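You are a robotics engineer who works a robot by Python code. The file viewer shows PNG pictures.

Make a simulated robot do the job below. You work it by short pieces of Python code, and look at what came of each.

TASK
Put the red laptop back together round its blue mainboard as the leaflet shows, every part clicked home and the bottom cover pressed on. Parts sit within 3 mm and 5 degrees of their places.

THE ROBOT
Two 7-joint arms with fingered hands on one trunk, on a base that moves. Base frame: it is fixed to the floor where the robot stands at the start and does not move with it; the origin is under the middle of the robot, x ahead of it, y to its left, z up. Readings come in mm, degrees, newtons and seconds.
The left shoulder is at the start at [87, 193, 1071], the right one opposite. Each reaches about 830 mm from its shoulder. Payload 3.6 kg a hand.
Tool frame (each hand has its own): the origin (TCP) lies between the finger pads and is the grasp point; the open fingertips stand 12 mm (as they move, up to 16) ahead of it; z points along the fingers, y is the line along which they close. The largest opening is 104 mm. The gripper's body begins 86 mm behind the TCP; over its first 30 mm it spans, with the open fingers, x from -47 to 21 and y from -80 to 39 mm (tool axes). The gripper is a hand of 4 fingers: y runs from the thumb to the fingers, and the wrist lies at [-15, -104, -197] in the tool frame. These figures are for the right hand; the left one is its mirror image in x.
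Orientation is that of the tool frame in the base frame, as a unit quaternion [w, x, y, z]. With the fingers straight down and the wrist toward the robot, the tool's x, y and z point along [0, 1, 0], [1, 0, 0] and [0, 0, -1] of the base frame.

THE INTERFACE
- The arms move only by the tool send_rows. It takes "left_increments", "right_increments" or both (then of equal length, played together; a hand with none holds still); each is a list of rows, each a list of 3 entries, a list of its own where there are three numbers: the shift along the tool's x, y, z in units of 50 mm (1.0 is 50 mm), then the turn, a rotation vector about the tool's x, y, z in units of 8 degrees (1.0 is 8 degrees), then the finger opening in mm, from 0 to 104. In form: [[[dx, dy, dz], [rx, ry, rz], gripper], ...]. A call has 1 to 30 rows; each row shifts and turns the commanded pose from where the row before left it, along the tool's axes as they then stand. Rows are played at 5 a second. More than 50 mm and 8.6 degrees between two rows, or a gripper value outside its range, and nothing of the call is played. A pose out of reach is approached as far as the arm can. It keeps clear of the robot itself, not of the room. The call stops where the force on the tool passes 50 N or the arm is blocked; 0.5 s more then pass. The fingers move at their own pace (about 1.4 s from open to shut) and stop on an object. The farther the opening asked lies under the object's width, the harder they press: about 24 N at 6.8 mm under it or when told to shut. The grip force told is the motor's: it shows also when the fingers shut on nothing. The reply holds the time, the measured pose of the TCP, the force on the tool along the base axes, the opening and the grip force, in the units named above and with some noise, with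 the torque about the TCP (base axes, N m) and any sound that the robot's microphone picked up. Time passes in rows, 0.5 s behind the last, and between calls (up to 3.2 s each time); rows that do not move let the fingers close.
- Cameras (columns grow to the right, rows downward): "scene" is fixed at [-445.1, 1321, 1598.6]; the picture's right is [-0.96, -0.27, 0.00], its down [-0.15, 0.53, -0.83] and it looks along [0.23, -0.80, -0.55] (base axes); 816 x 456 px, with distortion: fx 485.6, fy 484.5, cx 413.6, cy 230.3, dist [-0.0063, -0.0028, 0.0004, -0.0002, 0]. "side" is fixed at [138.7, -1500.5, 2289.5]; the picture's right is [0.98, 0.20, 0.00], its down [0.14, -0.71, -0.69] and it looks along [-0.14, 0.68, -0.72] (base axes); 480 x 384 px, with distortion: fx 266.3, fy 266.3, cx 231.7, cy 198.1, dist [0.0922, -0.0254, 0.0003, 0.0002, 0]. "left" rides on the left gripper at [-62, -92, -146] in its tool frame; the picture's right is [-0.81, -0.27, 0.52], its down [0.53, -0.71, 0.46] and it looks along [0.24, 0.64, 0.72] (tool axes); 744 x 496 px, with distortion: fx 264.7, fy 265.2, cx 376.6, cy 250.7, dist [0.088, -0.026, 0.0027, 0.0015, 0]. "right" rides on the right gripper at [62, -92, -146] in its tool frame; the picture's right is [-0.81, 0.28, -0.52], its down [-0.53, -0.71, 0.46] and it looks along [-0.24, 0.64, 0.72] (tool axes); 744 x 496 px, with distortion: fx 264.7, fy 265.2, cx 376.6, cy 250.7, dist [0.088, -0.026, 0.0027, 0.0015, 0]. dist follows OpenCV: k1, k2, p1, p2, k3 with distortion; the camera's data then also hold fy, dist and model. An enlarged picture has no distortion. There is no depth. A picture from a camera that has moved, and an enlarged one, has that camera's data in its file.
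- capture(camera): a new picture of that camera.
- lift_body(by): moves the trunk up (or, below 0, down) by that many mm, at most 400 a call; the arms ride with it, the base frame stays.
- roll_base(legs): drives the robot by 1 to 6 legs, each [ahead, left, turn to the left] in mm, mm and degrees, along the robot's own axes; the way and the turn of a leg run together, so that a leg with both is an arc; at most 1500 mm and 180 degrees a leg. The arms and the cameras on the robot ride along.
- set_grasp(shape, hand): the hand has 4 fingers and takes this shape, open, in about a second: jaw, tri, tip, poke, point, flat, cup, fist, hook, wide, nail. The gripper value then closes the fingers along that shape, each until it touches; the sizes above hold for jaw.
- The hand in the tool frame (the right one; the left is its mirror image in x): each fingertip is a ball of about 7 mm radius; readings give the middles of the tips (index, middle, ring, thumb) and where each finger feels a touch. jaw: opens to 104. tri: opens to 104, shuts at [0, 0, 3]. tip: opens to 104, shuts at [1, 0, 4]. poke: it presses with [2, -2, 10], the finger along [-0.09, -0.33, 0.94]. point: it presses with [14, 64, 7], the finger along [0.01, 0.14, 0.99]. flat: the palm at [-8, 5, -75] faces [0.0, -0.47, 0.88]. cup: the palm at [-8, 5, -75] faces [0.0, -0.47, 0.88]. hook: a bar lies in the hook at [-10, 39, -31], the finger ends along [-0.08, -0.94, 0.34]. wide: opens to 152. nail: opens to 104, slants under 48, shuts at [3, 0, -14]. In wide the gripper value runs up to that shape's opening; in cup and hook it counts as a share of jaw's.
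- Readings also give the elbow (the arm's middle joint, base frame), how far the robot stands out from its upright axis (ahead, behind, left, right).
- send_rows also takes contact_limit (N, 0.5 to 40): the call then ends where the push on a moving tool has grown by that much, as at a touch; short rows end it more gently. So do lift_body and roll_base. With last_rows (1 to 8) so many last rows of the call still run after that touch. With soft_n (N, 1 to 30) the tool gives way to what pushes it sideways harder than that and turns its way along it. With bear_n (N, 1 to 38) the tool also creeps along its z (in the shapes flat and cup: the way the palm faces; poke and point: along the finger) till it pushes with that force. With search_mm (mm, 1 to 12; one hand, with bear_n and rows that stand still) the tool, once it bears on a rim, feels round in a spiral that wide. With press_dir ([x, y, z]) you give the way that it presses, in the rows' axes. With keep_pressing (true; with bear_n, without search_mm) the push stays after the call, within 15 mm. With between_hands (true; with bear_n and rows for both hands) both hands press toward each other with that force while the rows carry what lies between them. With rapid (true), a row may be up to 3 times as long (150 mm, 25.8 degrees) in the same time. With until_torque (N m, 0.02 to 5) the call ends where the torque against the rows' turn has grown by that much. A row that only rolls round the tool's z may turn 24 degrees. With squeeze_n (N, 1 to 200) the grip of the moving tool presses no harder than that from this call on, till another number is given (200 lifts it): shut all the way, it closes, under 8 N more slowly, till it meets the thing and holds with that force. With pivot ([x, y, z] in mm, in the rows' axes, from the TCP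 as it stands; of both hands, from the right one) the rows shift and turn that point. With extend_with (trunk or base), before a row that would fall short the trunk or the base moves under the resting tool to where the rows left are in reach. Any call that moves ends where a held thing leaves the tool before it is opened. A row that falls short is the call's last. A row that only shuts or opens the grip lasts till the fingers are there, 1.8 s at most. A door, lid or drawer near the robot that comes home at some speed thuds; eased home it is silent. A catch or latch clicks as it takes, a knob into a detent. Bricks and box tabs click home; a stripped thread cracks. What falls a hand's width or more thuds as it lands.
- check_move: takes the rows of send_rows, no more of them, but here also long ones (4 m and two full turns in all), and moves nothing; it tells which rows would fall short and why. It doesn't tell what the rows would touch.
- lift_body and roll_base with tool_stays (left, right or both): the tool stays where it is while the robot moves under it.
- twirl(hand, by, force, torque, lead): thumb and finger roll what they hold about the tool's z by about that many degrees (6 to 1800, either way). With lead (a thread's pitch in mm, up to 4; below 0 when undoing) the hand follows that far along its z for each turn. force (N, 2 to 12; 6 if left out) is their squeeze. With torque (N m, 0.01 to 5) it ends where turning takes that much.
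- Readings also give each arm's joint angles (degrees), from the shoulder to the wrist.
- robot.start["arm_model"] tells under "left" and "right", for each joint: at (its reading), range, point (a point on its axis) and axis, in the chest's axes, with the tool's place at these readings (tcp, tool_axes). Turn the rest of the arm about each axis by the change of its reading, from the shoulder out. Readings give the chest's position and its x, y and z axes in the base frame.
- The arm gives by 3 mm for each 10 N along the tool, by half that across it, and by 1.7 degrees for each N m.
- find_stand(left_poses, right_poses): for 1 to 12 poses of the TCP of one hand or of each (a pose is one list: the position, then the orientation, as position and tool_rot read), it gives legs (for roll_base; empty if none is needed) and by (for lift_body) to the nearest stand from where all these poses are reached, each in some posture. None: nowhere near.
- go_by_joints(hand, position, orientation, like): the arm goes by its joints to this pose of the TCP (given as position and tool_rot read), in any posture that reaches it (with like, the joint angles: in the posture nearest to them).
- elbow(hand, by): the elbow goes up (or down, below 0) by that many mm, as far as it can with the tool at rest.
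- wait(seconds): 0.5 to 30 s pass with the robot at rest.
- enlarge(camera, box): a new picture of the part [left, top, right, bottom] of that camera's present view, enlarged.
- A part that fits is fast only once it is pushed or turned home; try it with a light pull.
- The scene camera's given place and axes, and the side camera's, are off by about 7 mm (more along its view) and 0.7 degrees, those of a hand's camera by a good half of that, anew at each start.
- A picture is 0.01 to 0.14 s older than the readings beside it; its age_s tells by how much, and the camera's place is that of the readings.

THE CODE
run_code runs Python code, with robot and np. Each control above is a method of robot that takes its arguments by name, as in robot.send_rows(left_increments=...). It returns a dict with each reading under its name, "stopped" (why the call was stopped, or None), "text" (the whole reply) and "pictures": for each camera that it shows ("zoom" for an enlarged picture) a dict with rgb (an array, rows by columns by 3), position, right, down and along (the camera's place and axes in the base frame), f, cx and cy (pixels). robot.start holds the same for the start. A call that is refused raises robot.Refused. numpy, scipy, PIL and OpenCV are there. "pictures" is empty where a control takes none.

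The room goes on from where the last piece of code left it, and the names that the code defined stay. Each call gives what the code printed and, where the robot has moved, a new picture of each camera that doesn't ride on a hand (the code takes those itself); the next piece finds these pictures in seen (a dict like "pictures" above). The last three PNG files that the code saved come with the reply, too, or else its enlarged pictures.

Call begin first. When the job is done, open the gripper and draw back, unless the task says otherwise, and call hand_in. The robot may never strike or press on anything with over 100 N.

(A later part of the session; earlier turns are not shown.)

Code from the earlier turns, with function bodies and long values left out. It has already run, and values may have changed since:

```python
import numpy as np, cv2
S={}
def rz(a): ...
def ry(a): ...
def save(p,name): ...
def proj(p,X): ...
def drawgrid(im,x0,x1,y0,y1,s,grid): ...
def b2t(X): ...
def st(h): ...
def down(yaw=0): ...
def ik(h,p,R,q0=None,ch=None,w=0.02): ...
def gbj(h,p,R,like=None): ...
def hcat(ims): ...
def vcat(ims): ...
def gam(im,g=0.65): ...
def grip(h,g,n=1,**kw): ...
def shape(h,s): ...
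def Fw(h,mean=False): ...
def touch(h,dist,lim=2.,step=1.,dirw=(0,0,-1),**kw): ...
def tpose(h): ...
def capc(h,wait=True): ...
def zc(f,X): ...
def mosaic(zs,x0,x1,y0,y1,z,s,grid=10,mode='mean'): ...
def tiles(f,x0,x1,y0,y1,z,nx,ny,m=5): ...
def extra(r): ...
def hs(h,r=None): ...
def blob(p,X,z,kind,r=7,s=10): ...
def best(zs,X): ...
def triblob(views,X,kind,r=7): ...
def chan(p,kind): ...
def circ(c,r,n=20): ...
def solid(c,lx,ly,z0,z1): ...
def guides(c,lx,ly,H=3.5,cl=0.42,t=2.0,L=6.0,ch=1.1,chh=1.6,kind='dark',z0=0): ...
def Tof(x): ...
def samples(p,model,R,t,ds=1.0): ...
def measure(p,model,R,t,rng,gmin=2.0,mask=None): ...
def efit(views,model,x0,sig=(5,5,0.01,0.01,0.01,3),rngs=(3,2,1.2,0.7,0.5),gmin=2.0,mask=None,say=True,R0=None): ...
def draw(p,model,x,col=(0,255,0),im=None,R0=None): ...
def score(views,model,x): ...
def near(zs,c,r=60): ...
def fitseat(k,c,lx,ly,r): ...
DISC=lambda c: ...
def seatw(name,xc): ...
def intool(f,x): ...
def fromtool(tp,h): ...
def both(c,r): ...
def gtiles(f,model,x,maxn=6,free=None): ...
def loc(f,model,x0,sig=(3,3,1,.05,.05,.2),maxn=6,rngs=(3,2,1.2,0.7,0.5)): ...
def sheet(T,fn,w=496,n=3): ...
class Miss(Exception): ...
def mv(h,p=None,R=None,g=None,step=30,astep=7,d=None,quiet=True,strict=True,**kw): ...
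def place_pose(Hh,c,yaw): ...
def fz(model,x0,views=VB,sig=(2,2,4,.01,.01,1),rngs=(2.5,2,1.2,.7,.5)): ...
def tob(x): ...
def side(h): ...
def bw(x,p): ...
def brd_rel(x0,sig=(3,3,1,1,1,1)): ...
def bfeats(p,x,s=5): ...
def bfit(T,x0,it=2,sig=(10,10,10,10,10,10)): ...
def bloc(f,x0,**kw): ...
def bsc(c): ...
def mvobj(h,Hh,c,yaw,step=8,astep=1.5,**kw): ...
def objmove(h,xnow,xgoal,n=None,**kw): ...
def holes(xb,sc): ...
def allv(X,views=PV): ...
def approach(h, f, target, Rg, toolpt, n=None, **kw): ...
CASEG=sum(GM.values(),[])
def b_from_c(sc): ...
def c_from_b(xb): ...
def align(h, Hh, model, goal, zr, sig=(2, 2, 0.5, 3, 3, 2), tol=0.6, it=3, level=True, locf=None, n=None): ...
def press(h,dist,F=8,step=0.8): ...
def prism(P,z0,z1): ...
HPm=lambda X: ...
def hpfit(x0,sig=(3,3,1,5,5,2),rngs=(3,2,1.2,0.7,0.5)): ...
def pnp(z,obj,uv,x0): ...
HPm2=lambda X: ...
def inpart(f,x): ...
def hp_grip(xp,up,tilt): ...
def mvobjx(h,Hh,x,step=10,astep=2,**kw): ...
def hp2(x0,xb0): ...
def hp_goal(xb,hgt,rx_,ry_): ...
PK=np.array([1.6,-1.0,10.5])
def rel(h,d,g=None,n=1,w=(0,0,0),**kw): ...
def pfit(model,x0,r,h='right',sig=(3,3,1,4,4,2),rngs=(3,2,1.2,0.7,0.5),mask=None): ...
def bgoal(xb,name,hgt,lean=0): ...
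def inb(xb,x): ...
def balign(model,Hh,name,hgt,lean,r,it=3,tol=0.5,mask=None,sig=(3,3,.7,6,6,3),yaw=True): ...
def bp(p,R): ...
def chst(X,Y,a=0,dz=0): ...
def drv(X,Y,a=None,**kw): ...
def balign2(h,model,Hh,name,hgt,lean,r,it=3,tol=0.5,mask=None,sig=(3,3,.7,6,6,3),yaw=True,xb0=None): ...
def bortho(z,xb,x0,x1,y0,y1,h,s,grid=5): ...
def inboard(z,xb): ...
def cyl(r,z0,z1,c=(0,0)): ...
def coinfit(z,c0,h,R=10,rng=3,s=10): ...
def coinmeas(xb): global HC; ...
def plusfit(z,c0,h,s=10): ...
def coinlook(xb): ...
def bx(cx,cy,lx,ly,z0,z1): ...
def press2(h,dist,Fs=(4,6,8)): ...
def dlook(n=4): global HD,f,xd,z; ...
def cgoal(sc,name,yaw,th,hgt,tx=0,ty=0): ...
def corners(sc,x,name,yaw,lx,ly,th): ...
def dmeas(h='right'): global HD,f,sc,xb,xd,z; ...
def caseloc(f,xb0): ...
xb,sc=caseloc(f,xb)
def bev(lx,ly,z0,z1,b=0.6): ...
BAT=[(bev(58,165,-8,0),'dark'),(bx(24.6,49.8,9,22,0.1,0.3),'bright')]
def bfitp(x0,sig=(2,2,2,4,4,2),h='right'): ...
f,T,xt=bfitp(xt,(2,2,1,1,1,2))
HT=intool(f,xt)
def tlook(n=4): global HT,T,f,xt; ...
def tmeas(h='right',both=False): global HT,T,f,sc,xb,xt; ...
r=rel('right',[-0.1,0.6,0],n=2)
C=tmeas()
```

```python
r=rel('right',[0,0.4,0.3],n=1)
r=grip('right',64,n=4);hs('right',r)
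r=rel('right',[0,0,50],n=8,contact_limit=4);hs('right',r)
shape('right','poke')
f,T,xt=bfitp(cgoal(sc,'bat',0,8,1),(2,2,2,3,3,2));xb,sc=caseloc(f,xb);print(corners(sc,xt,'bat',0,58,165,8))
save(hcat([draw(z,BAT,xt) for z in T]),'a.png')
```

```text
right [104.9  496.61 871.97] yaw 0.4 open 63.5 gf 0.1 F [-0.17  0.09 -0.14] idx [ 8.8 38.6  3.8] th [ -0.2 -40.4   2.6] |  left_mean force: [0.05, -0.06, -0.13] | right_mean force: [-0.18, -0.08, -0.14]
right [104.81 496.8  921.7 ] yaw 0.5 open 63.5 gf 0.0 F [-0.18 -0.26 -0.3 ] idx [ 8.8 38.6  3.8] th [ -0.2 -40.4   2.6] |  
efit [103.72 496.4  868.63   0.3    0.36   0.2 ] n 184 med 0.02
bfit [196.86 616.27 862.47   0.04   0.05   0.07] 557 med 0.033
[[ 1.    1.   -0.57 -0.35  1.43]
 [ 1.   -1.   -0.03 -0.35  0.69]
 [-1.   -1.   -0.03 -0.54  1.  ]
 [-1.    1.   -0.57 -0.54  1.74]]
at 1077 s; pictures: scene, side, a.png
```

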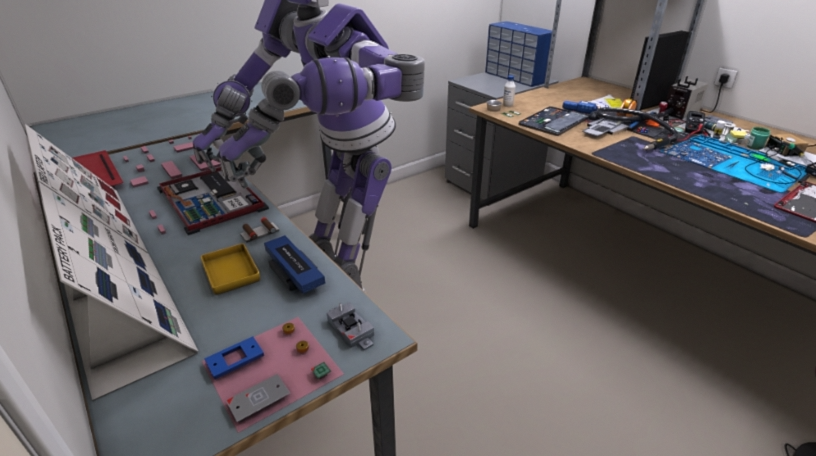

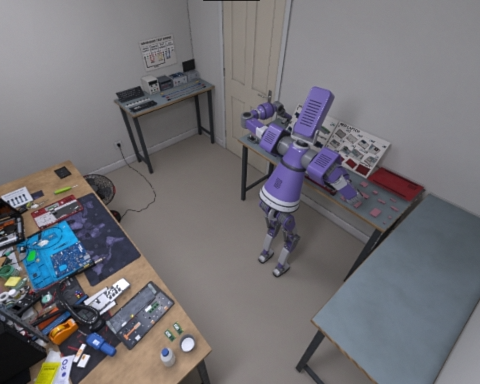

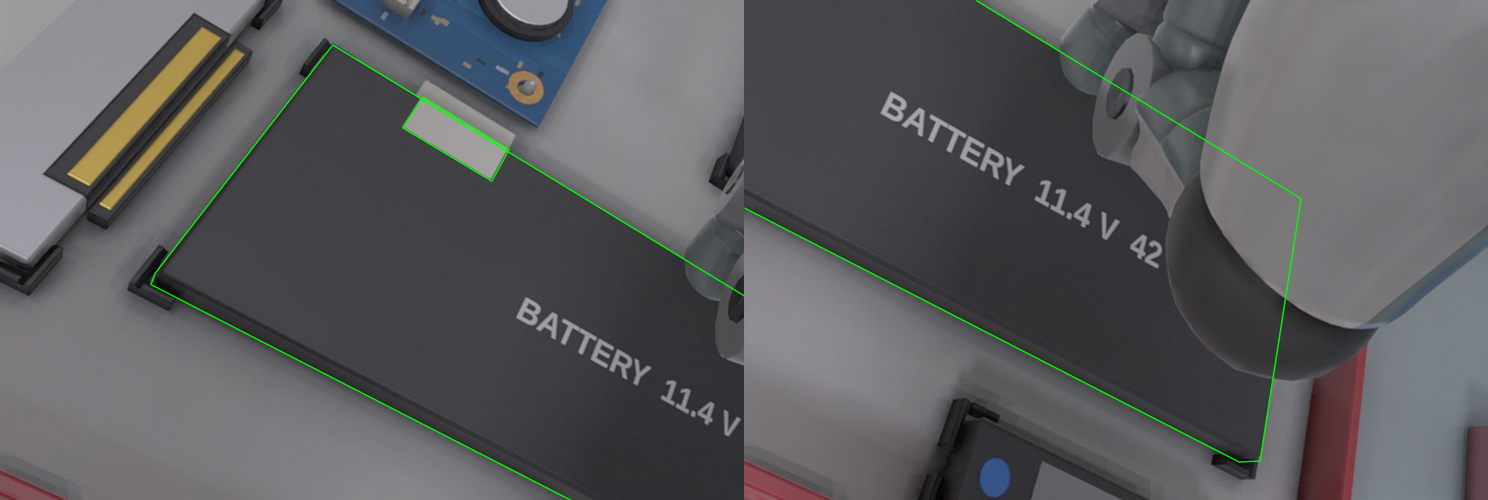

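```python
r=approach('right',f,xt[:3]+[0,0,8],down(0),PK,contact_limit=3);hs('right',r)
print(press2('right',12,(4,6,8,10)))
r=rel('right',[0,0,50],n=5)
f,T,xt=bfitp(xt,(2,2,2,3,3,2));xb,sc=caseloc(f,xb);print(corners(sc,xt,'bat',0,58,165,8))
# overview of all parts
VO=[]
for p,a in(([170,560,1040],0),([190,400,1040],30)):
    r=mv('right',p,down(a));f=capc('right');T=tiles(f,30,265,385,725,866,3,4);VO.append((f,T))
save(mosaic(VO[0][1],25,270,385,725,866,4,0,'first'),'a.png')
save(mosaic(VO[1][1],25,270,385,725,866,4,0,'first'),'b.png')
```

```text
right [103.7  494.3  886.35] yaw -0.1 open 0.0 gf 0.0 F [0.03 0.78 0.2 ] idx [2.3 0.5 3.3] th [  6.4  -3.1 -41.4] |  
touch [104.71 494.27 879.32] F [-0.84  0.61  1.3 ] M [ 0.01 -0.   -0.02] open 0.0 | stopped in row 14 (right hand): the force on the tool changed by as much as was asked; the commanded pose now lies on the row's line, as far along as the tool got | right_touch: [[5.3, 2.8, 11.0], -, -, -] | heard: snap
right [103.87 495.   880.23] yaw -0.2 open 0.0 gf 0.1 F [-1.29  0.3   4.98] idx [1.  1.5 3.3] th [  6.4  -3.1 -41.4] |  left_mean force: [0.12, 0.02, 0.21] | right_mean force: [-1.02, -0.84, 4.98] | right_touch: [[5.4, 3.9, 10.5], -, -, -]
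True
efit [103.65 496.58 868.86   0.25   0.32   0.2 ] n 181 med 0.03
bfit [196.93 616.13 862.49  -0.03   0.05   0.05] 588 med 0.035
[[ 1.    1.   -0.67 -0.05  1.53]
 [ 1.   -1.   -0.11 -0.04  0.73]
 [-1.   -1.   -0.1  -0.24  1.01]
 [-1.    1.   -0.67 -0.25  1.81]]
at 1095 s; pictures: scene, side, a.png, b.png
```

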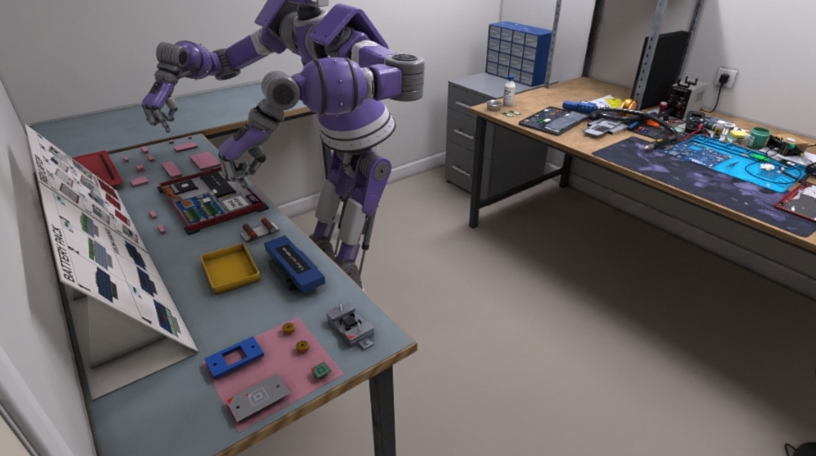

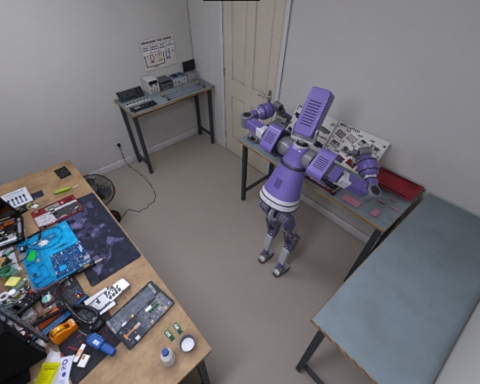

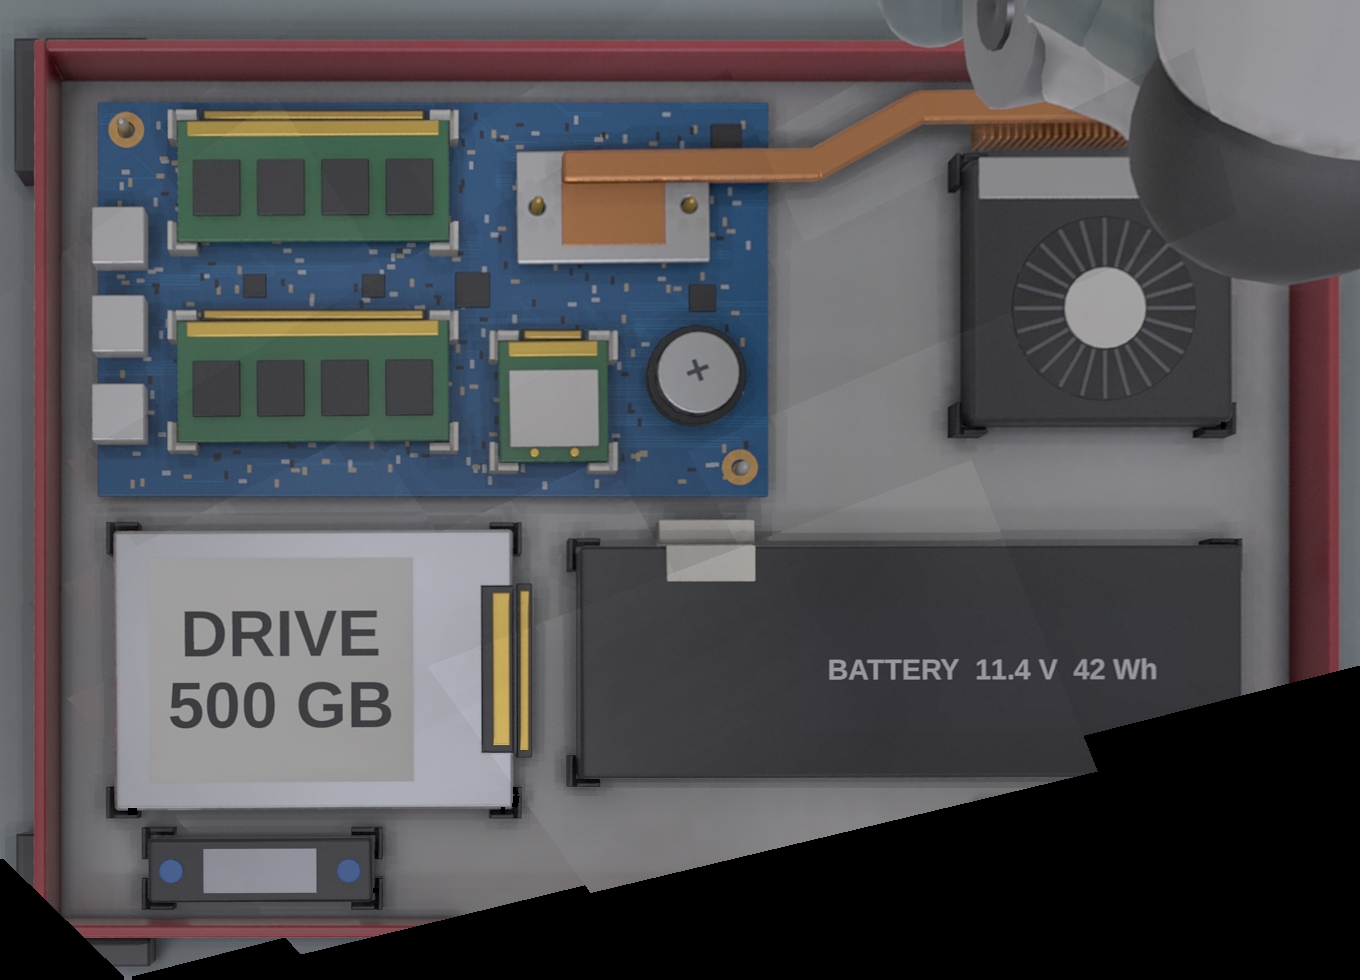

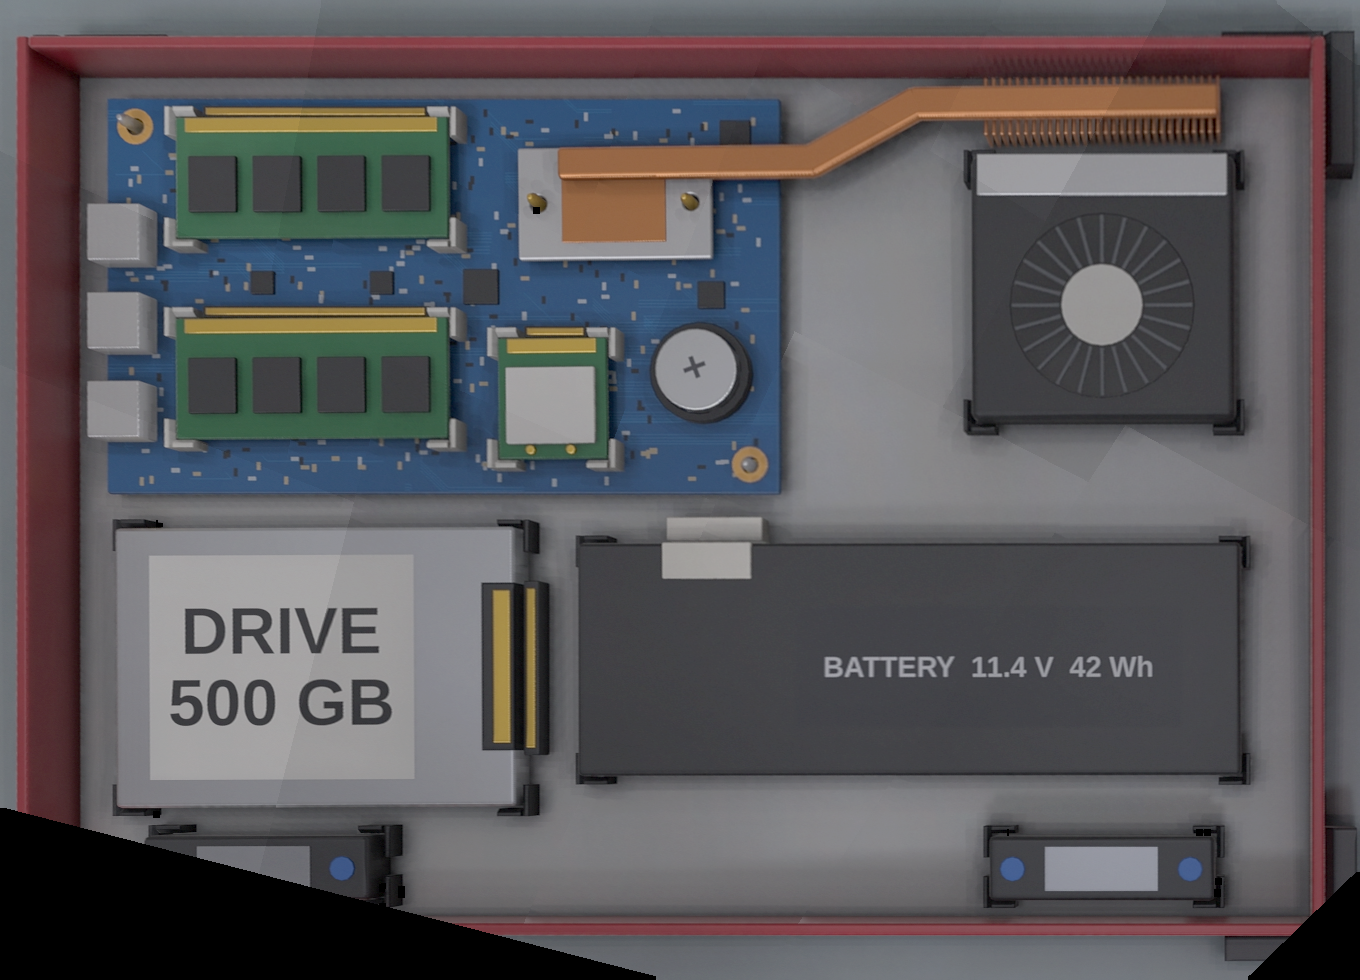

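```python
r=mv('right',[200,470,1060],down(-5));f=capc('right')
save(gam(f['rgb']),'a.png')
```

```text
at 1096 s; pictures: scene, side, a.png
```

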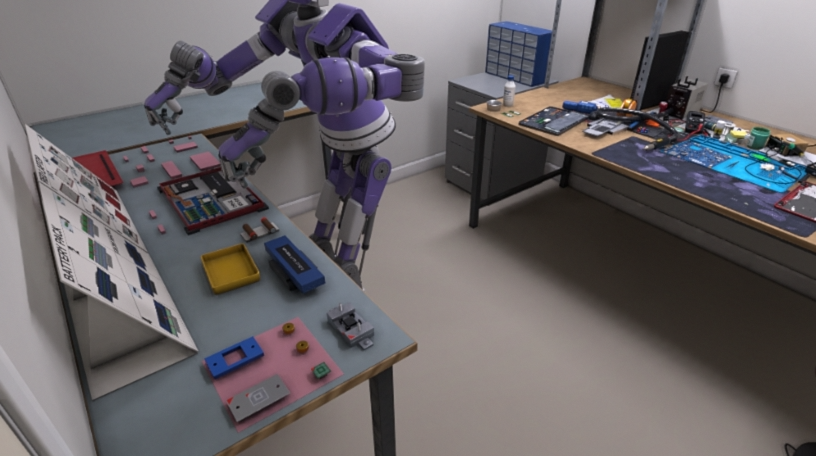

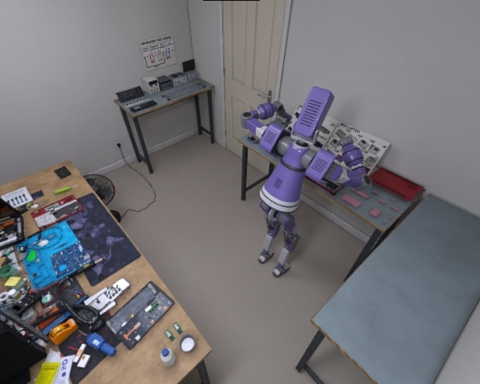

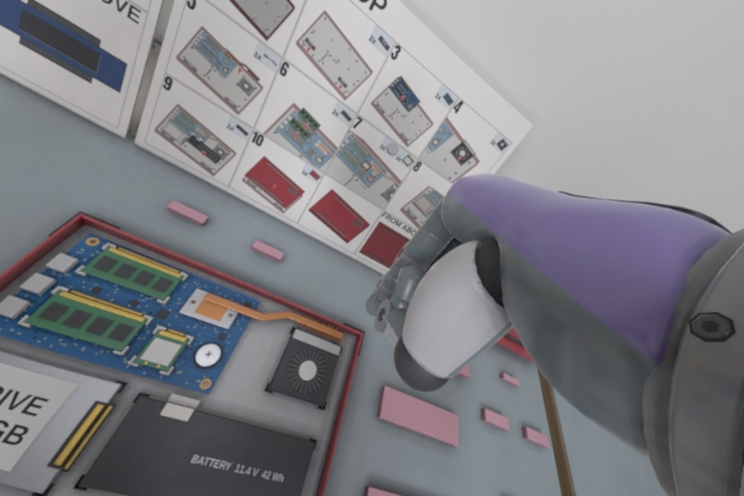

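```python
r=mv('right',[230,330,1060],down(0));f=capc('right')
za=zc(f,[[368,Y,855] for Y in(745,540)]+[[410,Y,940] for Y in(745,540)])
zb=zc(f,[[368,Y,855] for Y in(540,325)]+[[410,Y,940] for Y in(540,325)])
save(hcat([gam(za['rgb']),gam(zb['rgb'])]),'a.png')
drv(-240,420)
VC=[]
for p,a in(([330,60,1010],30),([330,170,960],-20)):
    try:
        r=mv('right',p,down(a));st('right');f=capc('right');T=tiles(f,330,570,-10,345,866,3,4);VC.append((f,T))
    except Exception as e: print(e)
save(hcat([gam(f['rgb']) for f,T in VC]),'b.png')
save(mosaic(VC[0][1],320,580,-20,350,866,3.5,20,'first'),'c.png')
```

```text
base [-236.12  418.06    0.25] None 
right p [ 331.92   58.68 1009.  ] yaw 30.2 z [-0.  0. -1.] open 0.0 gf 0.1 F [ 0.1 -0.3  0.7] M [-0.02  0.05 -0.05] J [62.3, 51.6, -32.1, 73.3, 75.2, -68.6, -26.1] stop None
right p [329.91 169.71 960.41] yaw -20.2 z [ 0.01  0.   -1.  ] open 0.0 gf 0.1 F [ 0.7 -0.1 -0.1] M [-0.02  0.02 -0.04] J [55.1, 37.5, -38.9, 94.7, 22.9, -82.5, 52.7] stop None
at 1105 s; pictures: scene, side, a.png, b.png, c.png
```

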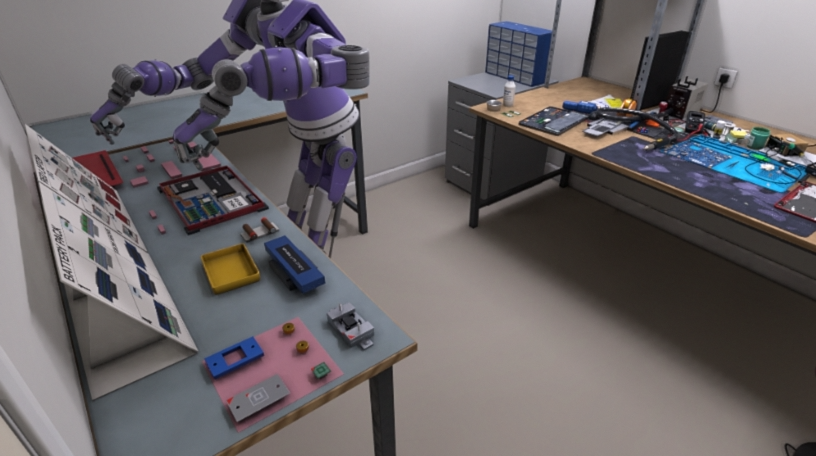

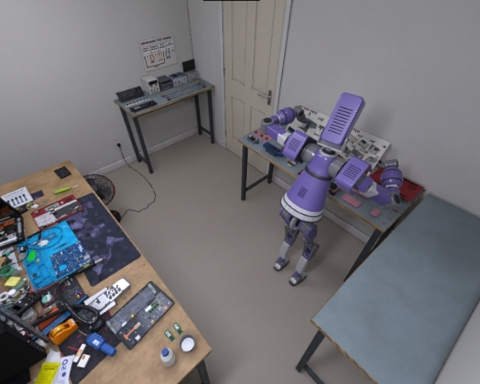

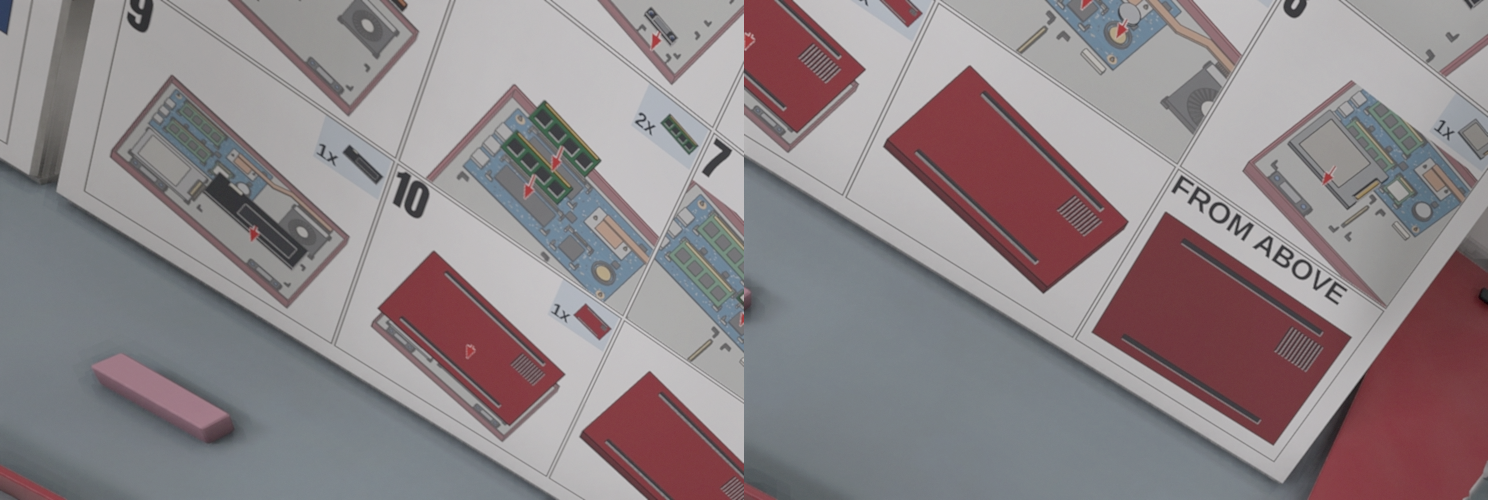

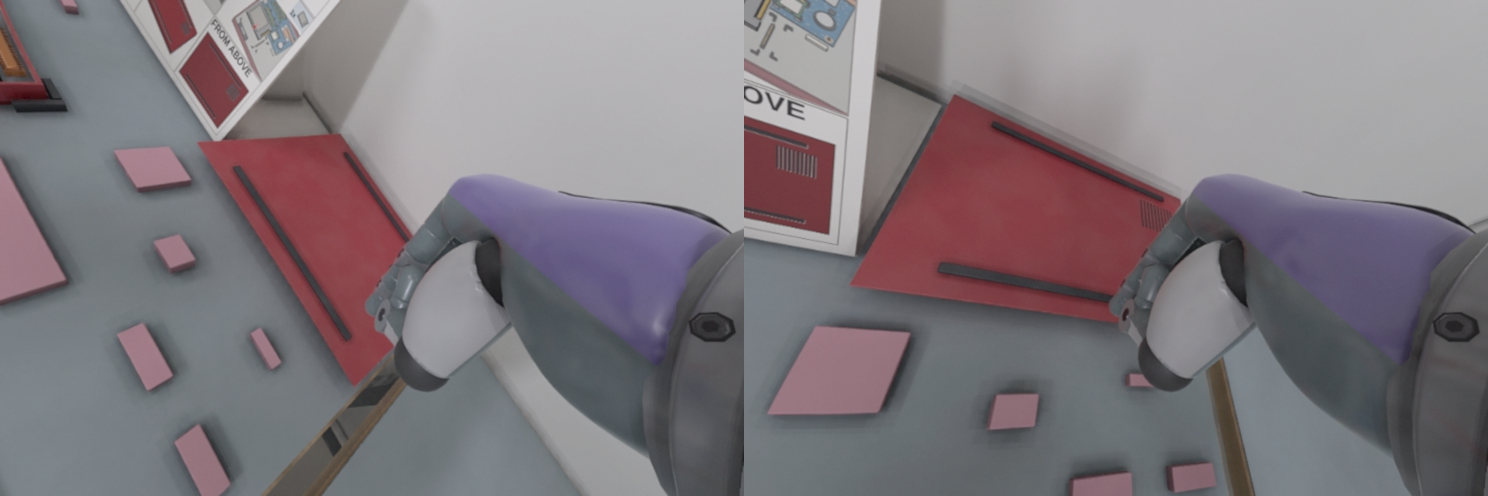

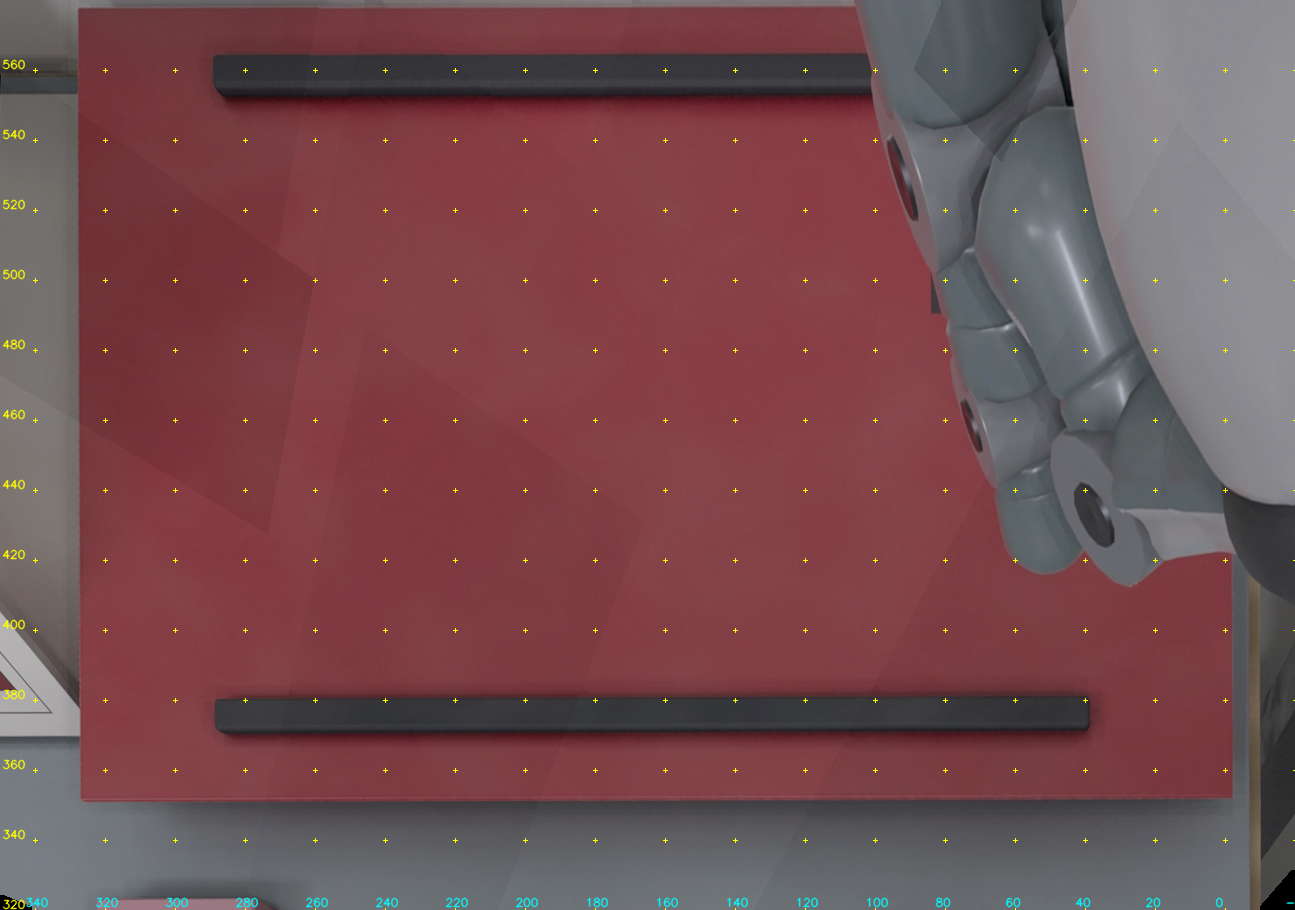

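```python
COV=[(bx(0,0,220,320,-1.5,0),'red')]
xv=np.array([459,160,874,0,0,0.])
for f,T in VC: print(efit(T,COV,xv,sig=(5,5,4,.5,.5,2),rngs=(5,3,2,1.2,.7,.5)))
xv=efit(VC[0][1]+VC[1][1],COV,xv,sig=(5,5,4,.5,.5,2),rngs=(5,3,2,1.2,.7,.5))
save(hcat([mosaic(T,335,580,-15,335,xv[2],2.2,20,'first') for f,T in VC]),'a.png')
RH=np.array([[0,0,-1],[0,1,0],[1,0,0]],float).T
for yw in(0,-30,30):
  for pt in(0,15,30):
    R=rz(yw)@ry(pt)@RH
    cam=np.array([100,30,890.]);p=cam-R@np.array([62,-92,-146]);o=[]
    for q0_ in(None,np.array([74,70,-72,95,116,-85,-101.]),np.array([60,60,-40,100,150,-30,0.])):
        q,e,m=ik('right',p,R,q0=q0_);o.append((round(float(e),1),round(float(m),1)))
    print(yw,pt,np.round(p),o,np.round(q))
```

```text
efit [458.62 160.18 873.71   0.1    0.06   0.22] n 177 med 0.02
[458.62 160.18 873.71   0.1    0.06   0.22]
efit [457.96 160.35 874.05   0.05   0.08   0.27] n 129 med 0.01
[457.96 160.35 874.05   0.05   0.08   0.27]
efit [458.64 160.46 873.58   0.05   0.07   0.23] n 305 med 0.06
0 0 [246. 122. 952.] [(0.0, 46.3), (0.0, 50.6), (0.0, 50.6)] [ 35.  71. -66.  93.  49.  41. -80.]
0 15 [257. 122. 912.] [(0.0, 52.1), (0.0, 5.2), (0.0, 52.1)] [ 46.  70. -76.  92.  46.  29. -65.]
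0 30 [257. 122. 871.] [(0.0, 55.6), (0.0, 19.2), (0.0, 52.0)] [ 63.  68. -95.  88.  39.  22. -45.]
-30 0 [272.  37. 952.] [(0.0, 47.3), (0.0, 47.3), (0.0, 47.3)] [  28.   67.  -56.   97.   95.   42. -121.]
-30 15 [282.  31. 912.] [(0.0, 49.7), (0.0, 49.7), (0.0, 49.7)] [  37.   68.  -64.   94.  106.   31. -117.]
-30 30 [282.  31. 871.] [(0.0, 54.0), (0.0, 47.9), (0.1, 48.5)] [  48.   68.  -75.   90.  116.   20. -111.]
30 0 [180. 183. 952.] [(0.0, 56.1), (7.5, 0.0), (0.0, 56.1)] [ 48.  71. -81.  88.  16.  59. -55.]
30 15 [190. 188. 912.] [(0.0, 55.8), (0.0, 0.0), (0.1, 0.0)] [   9.   35.    4.   88.  114.  -72. -172.]
30 30 [190. 188. 871.] [(0.0, 57.2), (0.0, 0.0), (0.0, 6.0)] [  18.   53.  -23.   87.  125.  -56. -166.]
at 1105 s; pictures: a.png
```

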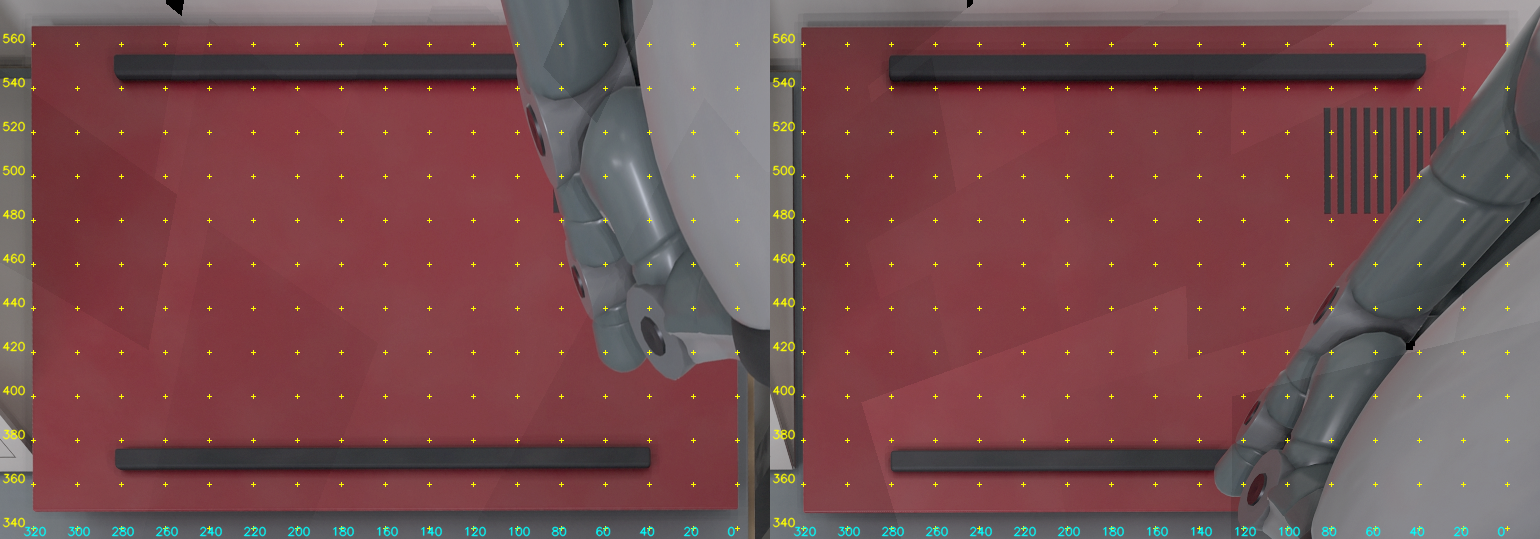

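```python
r=mv('right',[220,120,1060],down(0))
R=rz(-15)@RH;cam=np.array([-40,40,868.]);p=cam-R@np.array([62,-92,-146]);print(p)
q,e,m=ik('right',p+[40,0,130],R);print(q,e,m)
try:
    r=mv('right',p+[40,0,130],R);st('right')
except Exception as e:
    print('miss',str(e)[:300]); r=gbj('right',p+[40,0,130],R,like=[float(a) for a in q]);st('right')
print(b2t(np.array(S['right_elbow'])))
```

```text
[124.84  91.08 930.  ]
[  9.47  97.47 -51.5  128.01 -89.46 -53.54  65.59] 0.043475329157574315 15.990901518270874
right p [ 164.76   90.92 1059.42] yaw 75.2 z [ 0.97 -0.26 -0.01] open 0.0 gf 0.0 F [-0.01 -1.14  0.1 ] M [ 0.02  0.   -0.02] J [5.4, 98.2, -47.9, 127.9, -89.4, -54.1, 66.3] stop None
[-181.4   -84.93 1301.2 ]
at 1110 s; pictures: scene, side
```

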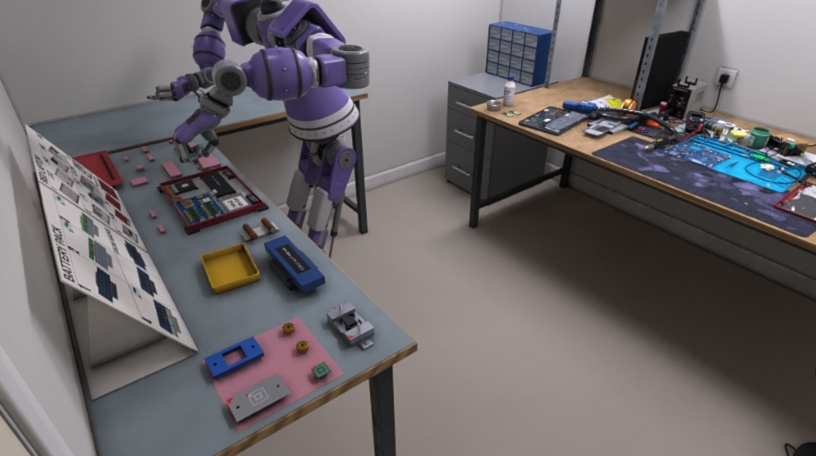

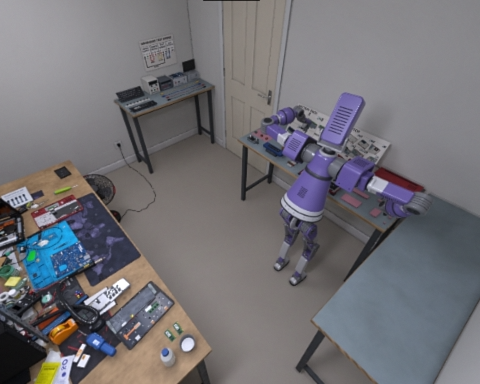

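```python
r=mv('right',p+[0,10,60],R);st('right')
r=mv('right',p+[0,10,2],R,step=8,contact_limit=3);st('right')
f=capc('right');print(f['position'])
Z=[zc(f,[[349,Y,zz] for Y in ys for zz in(845,885)]) for ys in((0,320),(0,100),(110,210),(220,325))]
save(hcat([gam(f['rgb']),gam(Z[0]['rgb'])]),'a.png')
def vortho(z,X,y0,y1,z0,z1,s):
    ys=y1-(np.arange(int((y1-y0)*s))+.5)/s;zs=z1-(np.arange(int((z1-z0)*s))+.5)/s
    Zg,Yg=np.meshgrid(zs,ys,indexing='ij');P=np.stack([np.full(Yg.shape,X),Yg,Zg],-1)
    uv=proj(z,P.reshape(-1,3)).reshape(P.shape[:2]+(2,)).astype(np.float32)
    return drawgrid(gam(cv2.remap(z['rgb'],uv[...,0],uv[...,1],cv2.INTER_CUBIC)),z0,z1,y0,y1,s,10)
save(vcat([vortho(Z[1],349.,-10,120,840,890,10),vortho(Z[2],349.,100,230,840,890,10),vortho(Z[3],349.,210,340,840,890,10)]),'b.png')
```

```text
right p [126.41 101.66 990.29] yaw 75.2 z [ 0.97 -0.26  0.01] open 0.0 gf 0.1 F [-0.48 -0.36  1.2 ] M [ 0.    0.03 -0.02] J [0.6, 86.6, -52.3, 121.0, -99.2, -57.8, 63.0] stop None
right p [124.38 100.44 931.8 ] yaw 74.7 z [ 0.96 -0.26 -0.  ] open 0.0 gf 0.1 F [ 0.44  0.08 -0.2 ] M [-0.    0.02  0.  ] J [1.6, 76.0, -53.5, 109.9, -106.3, -55.8, 66.8] stop None
[-32.99  52.9  869.68]
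at 1114 s; pictures: scene, side, a.png, b.png
```

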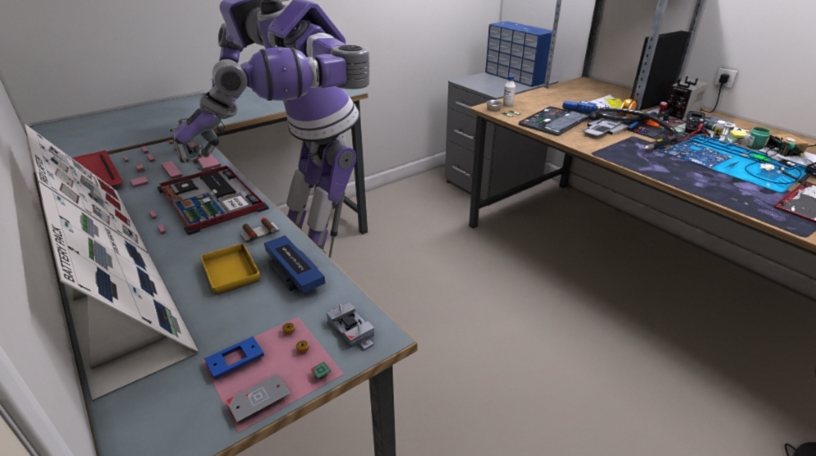

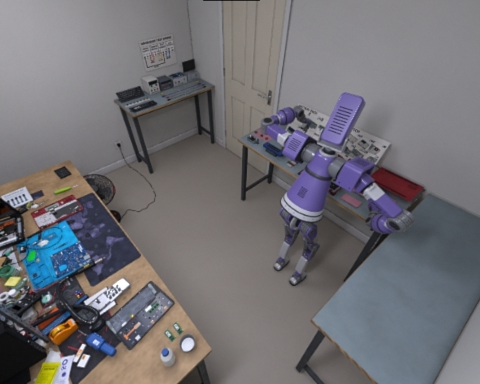

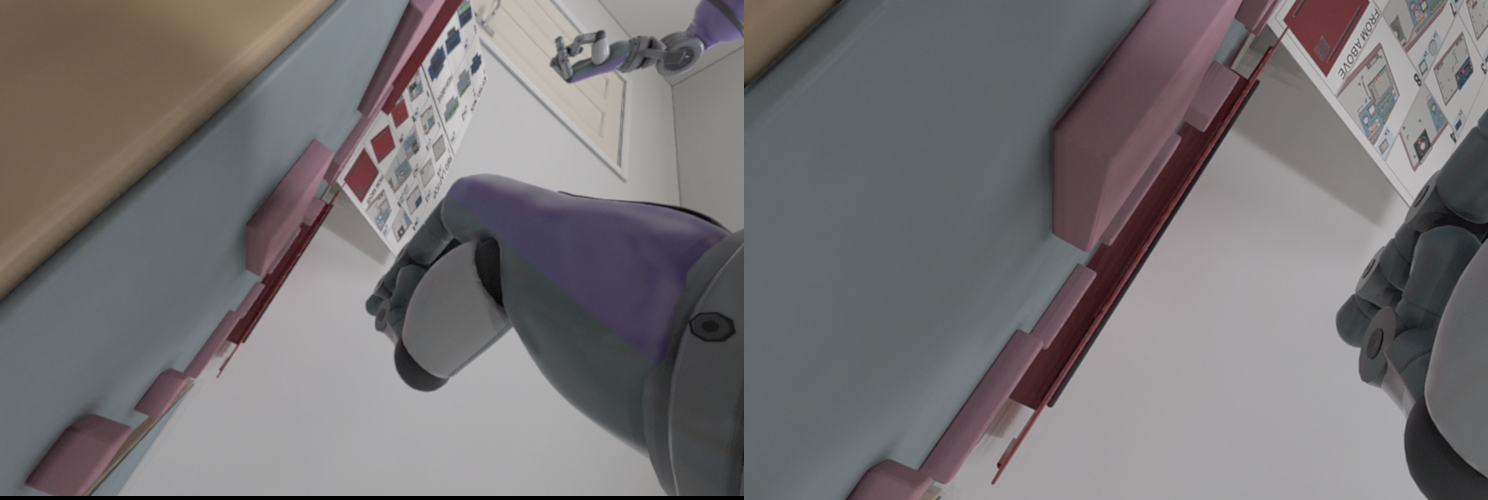

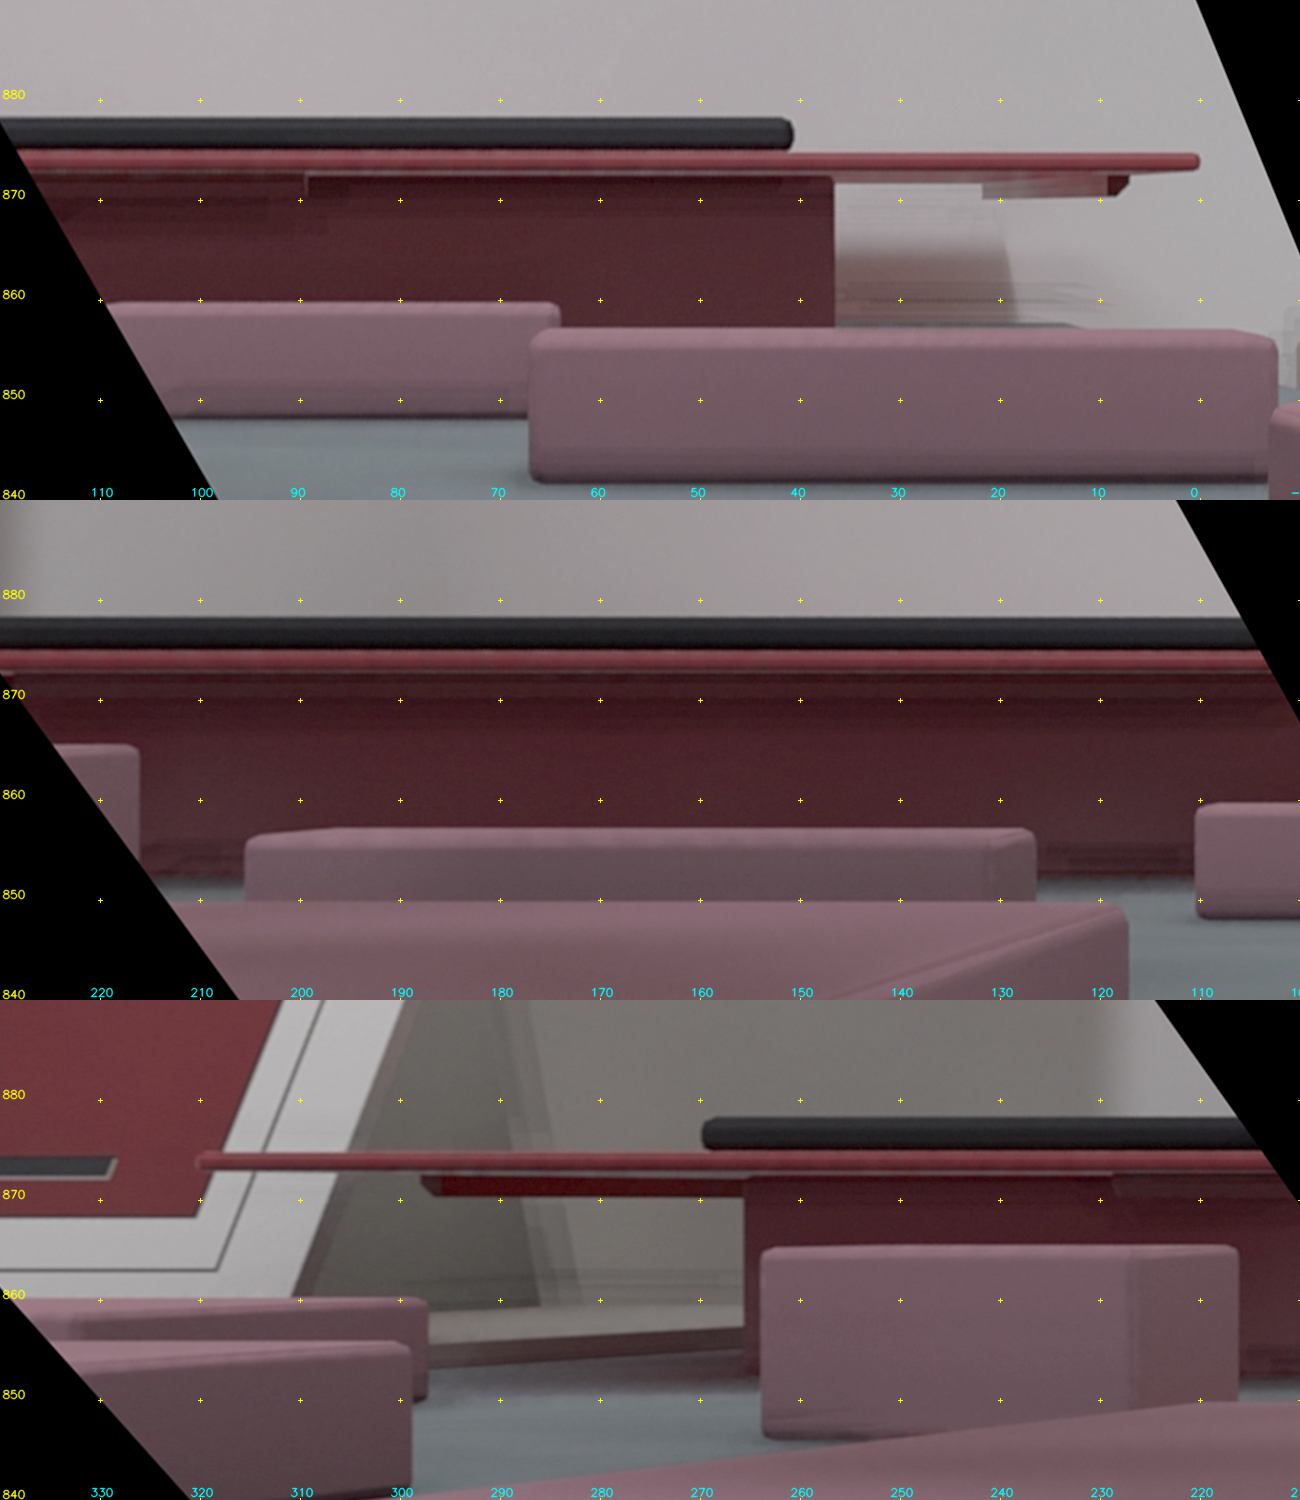

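```python
r=mv('right',p+[40,10,130],R);st('right')
r=mv('right',[220,140,1060],down(0));st('right')
shape('right','nail')
qr=np.array(S['right_joint angles']);ql=np.array(S['left_joint angles'])
for X,Y,a in[(-230,230,0),(-230,280,0),(-210,230,0),(-210,280,-10),(-230,280,-10),(-230,330,-15),(-250,230,0)]:
    o=[]
    for h,p_ in(('right',[492,70,866]),('right',[492,70,920]),('left',[316,250,866]),('left',[316,250,920])):
        q,e,m=ik(h,np.array(p_,float),down(0),q0=np.array([55,37,-39,95,23,-82,52.]),ch=chst(X,Y,a,0));o.append((round(float(e),1),round(float(m),1)))
    print(X,Y,a,o)
```

```text
right p [ 164.08  102.13 1060.98] yaw 75.3 z [ 0.97 -0.25 -0.  ] open 0.0 gf 0.1 F [-0.06 -0.42 -0.4 ] M [-0.02 -0.    0.  ] J [5.1, 97.1, -47.0, 129.6, -87.7, -53.3, 62.7] stop None
right p [ 220.56  140.   1059.05] yaw -0.2 z [ 0.  0. -1.] open 0.0 gf 0.1 F [0.24 0.68 0.8 ] M [-0.01  0.    0.01] J [47.2, 62.8, -26.5, 123.0, 50.1, -81.8, 41.7] stop None
-230 230 0 [(19.8, 9.2), (6.6, 9.4), (0.0, 36.5), (0.0, 34.4)]
-230 280 0 [(20.2, 9.2), (7.0, 9.4), (0.0, 29.1), (0.0, 30.3)]
-210 230 0 [(5.3, 9.4), (0.1, 30.4), (0.0, 38.2), (0.0, 31.9)]
-210 280 -10 [(30.3, 9.2), (16.7, 9.2), (0.0, 35.3), (0.0, 27.1)]
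-230 280 -10 [(45.3, 9.2), (31.3, 9.2), (0.0, 37.8), (0.0, 29.6)]
-230 330 -15 [(61.5, 9.1), (47.1, 9.2), (0.0, 35.5), (0.0, 27.3)]
-250 230 0 [(34.7, 9.2), (20.9, 9.2), (0.0, 34.6), (0.0, 36.1)]
at 1120 s; pictures: scene, side
```

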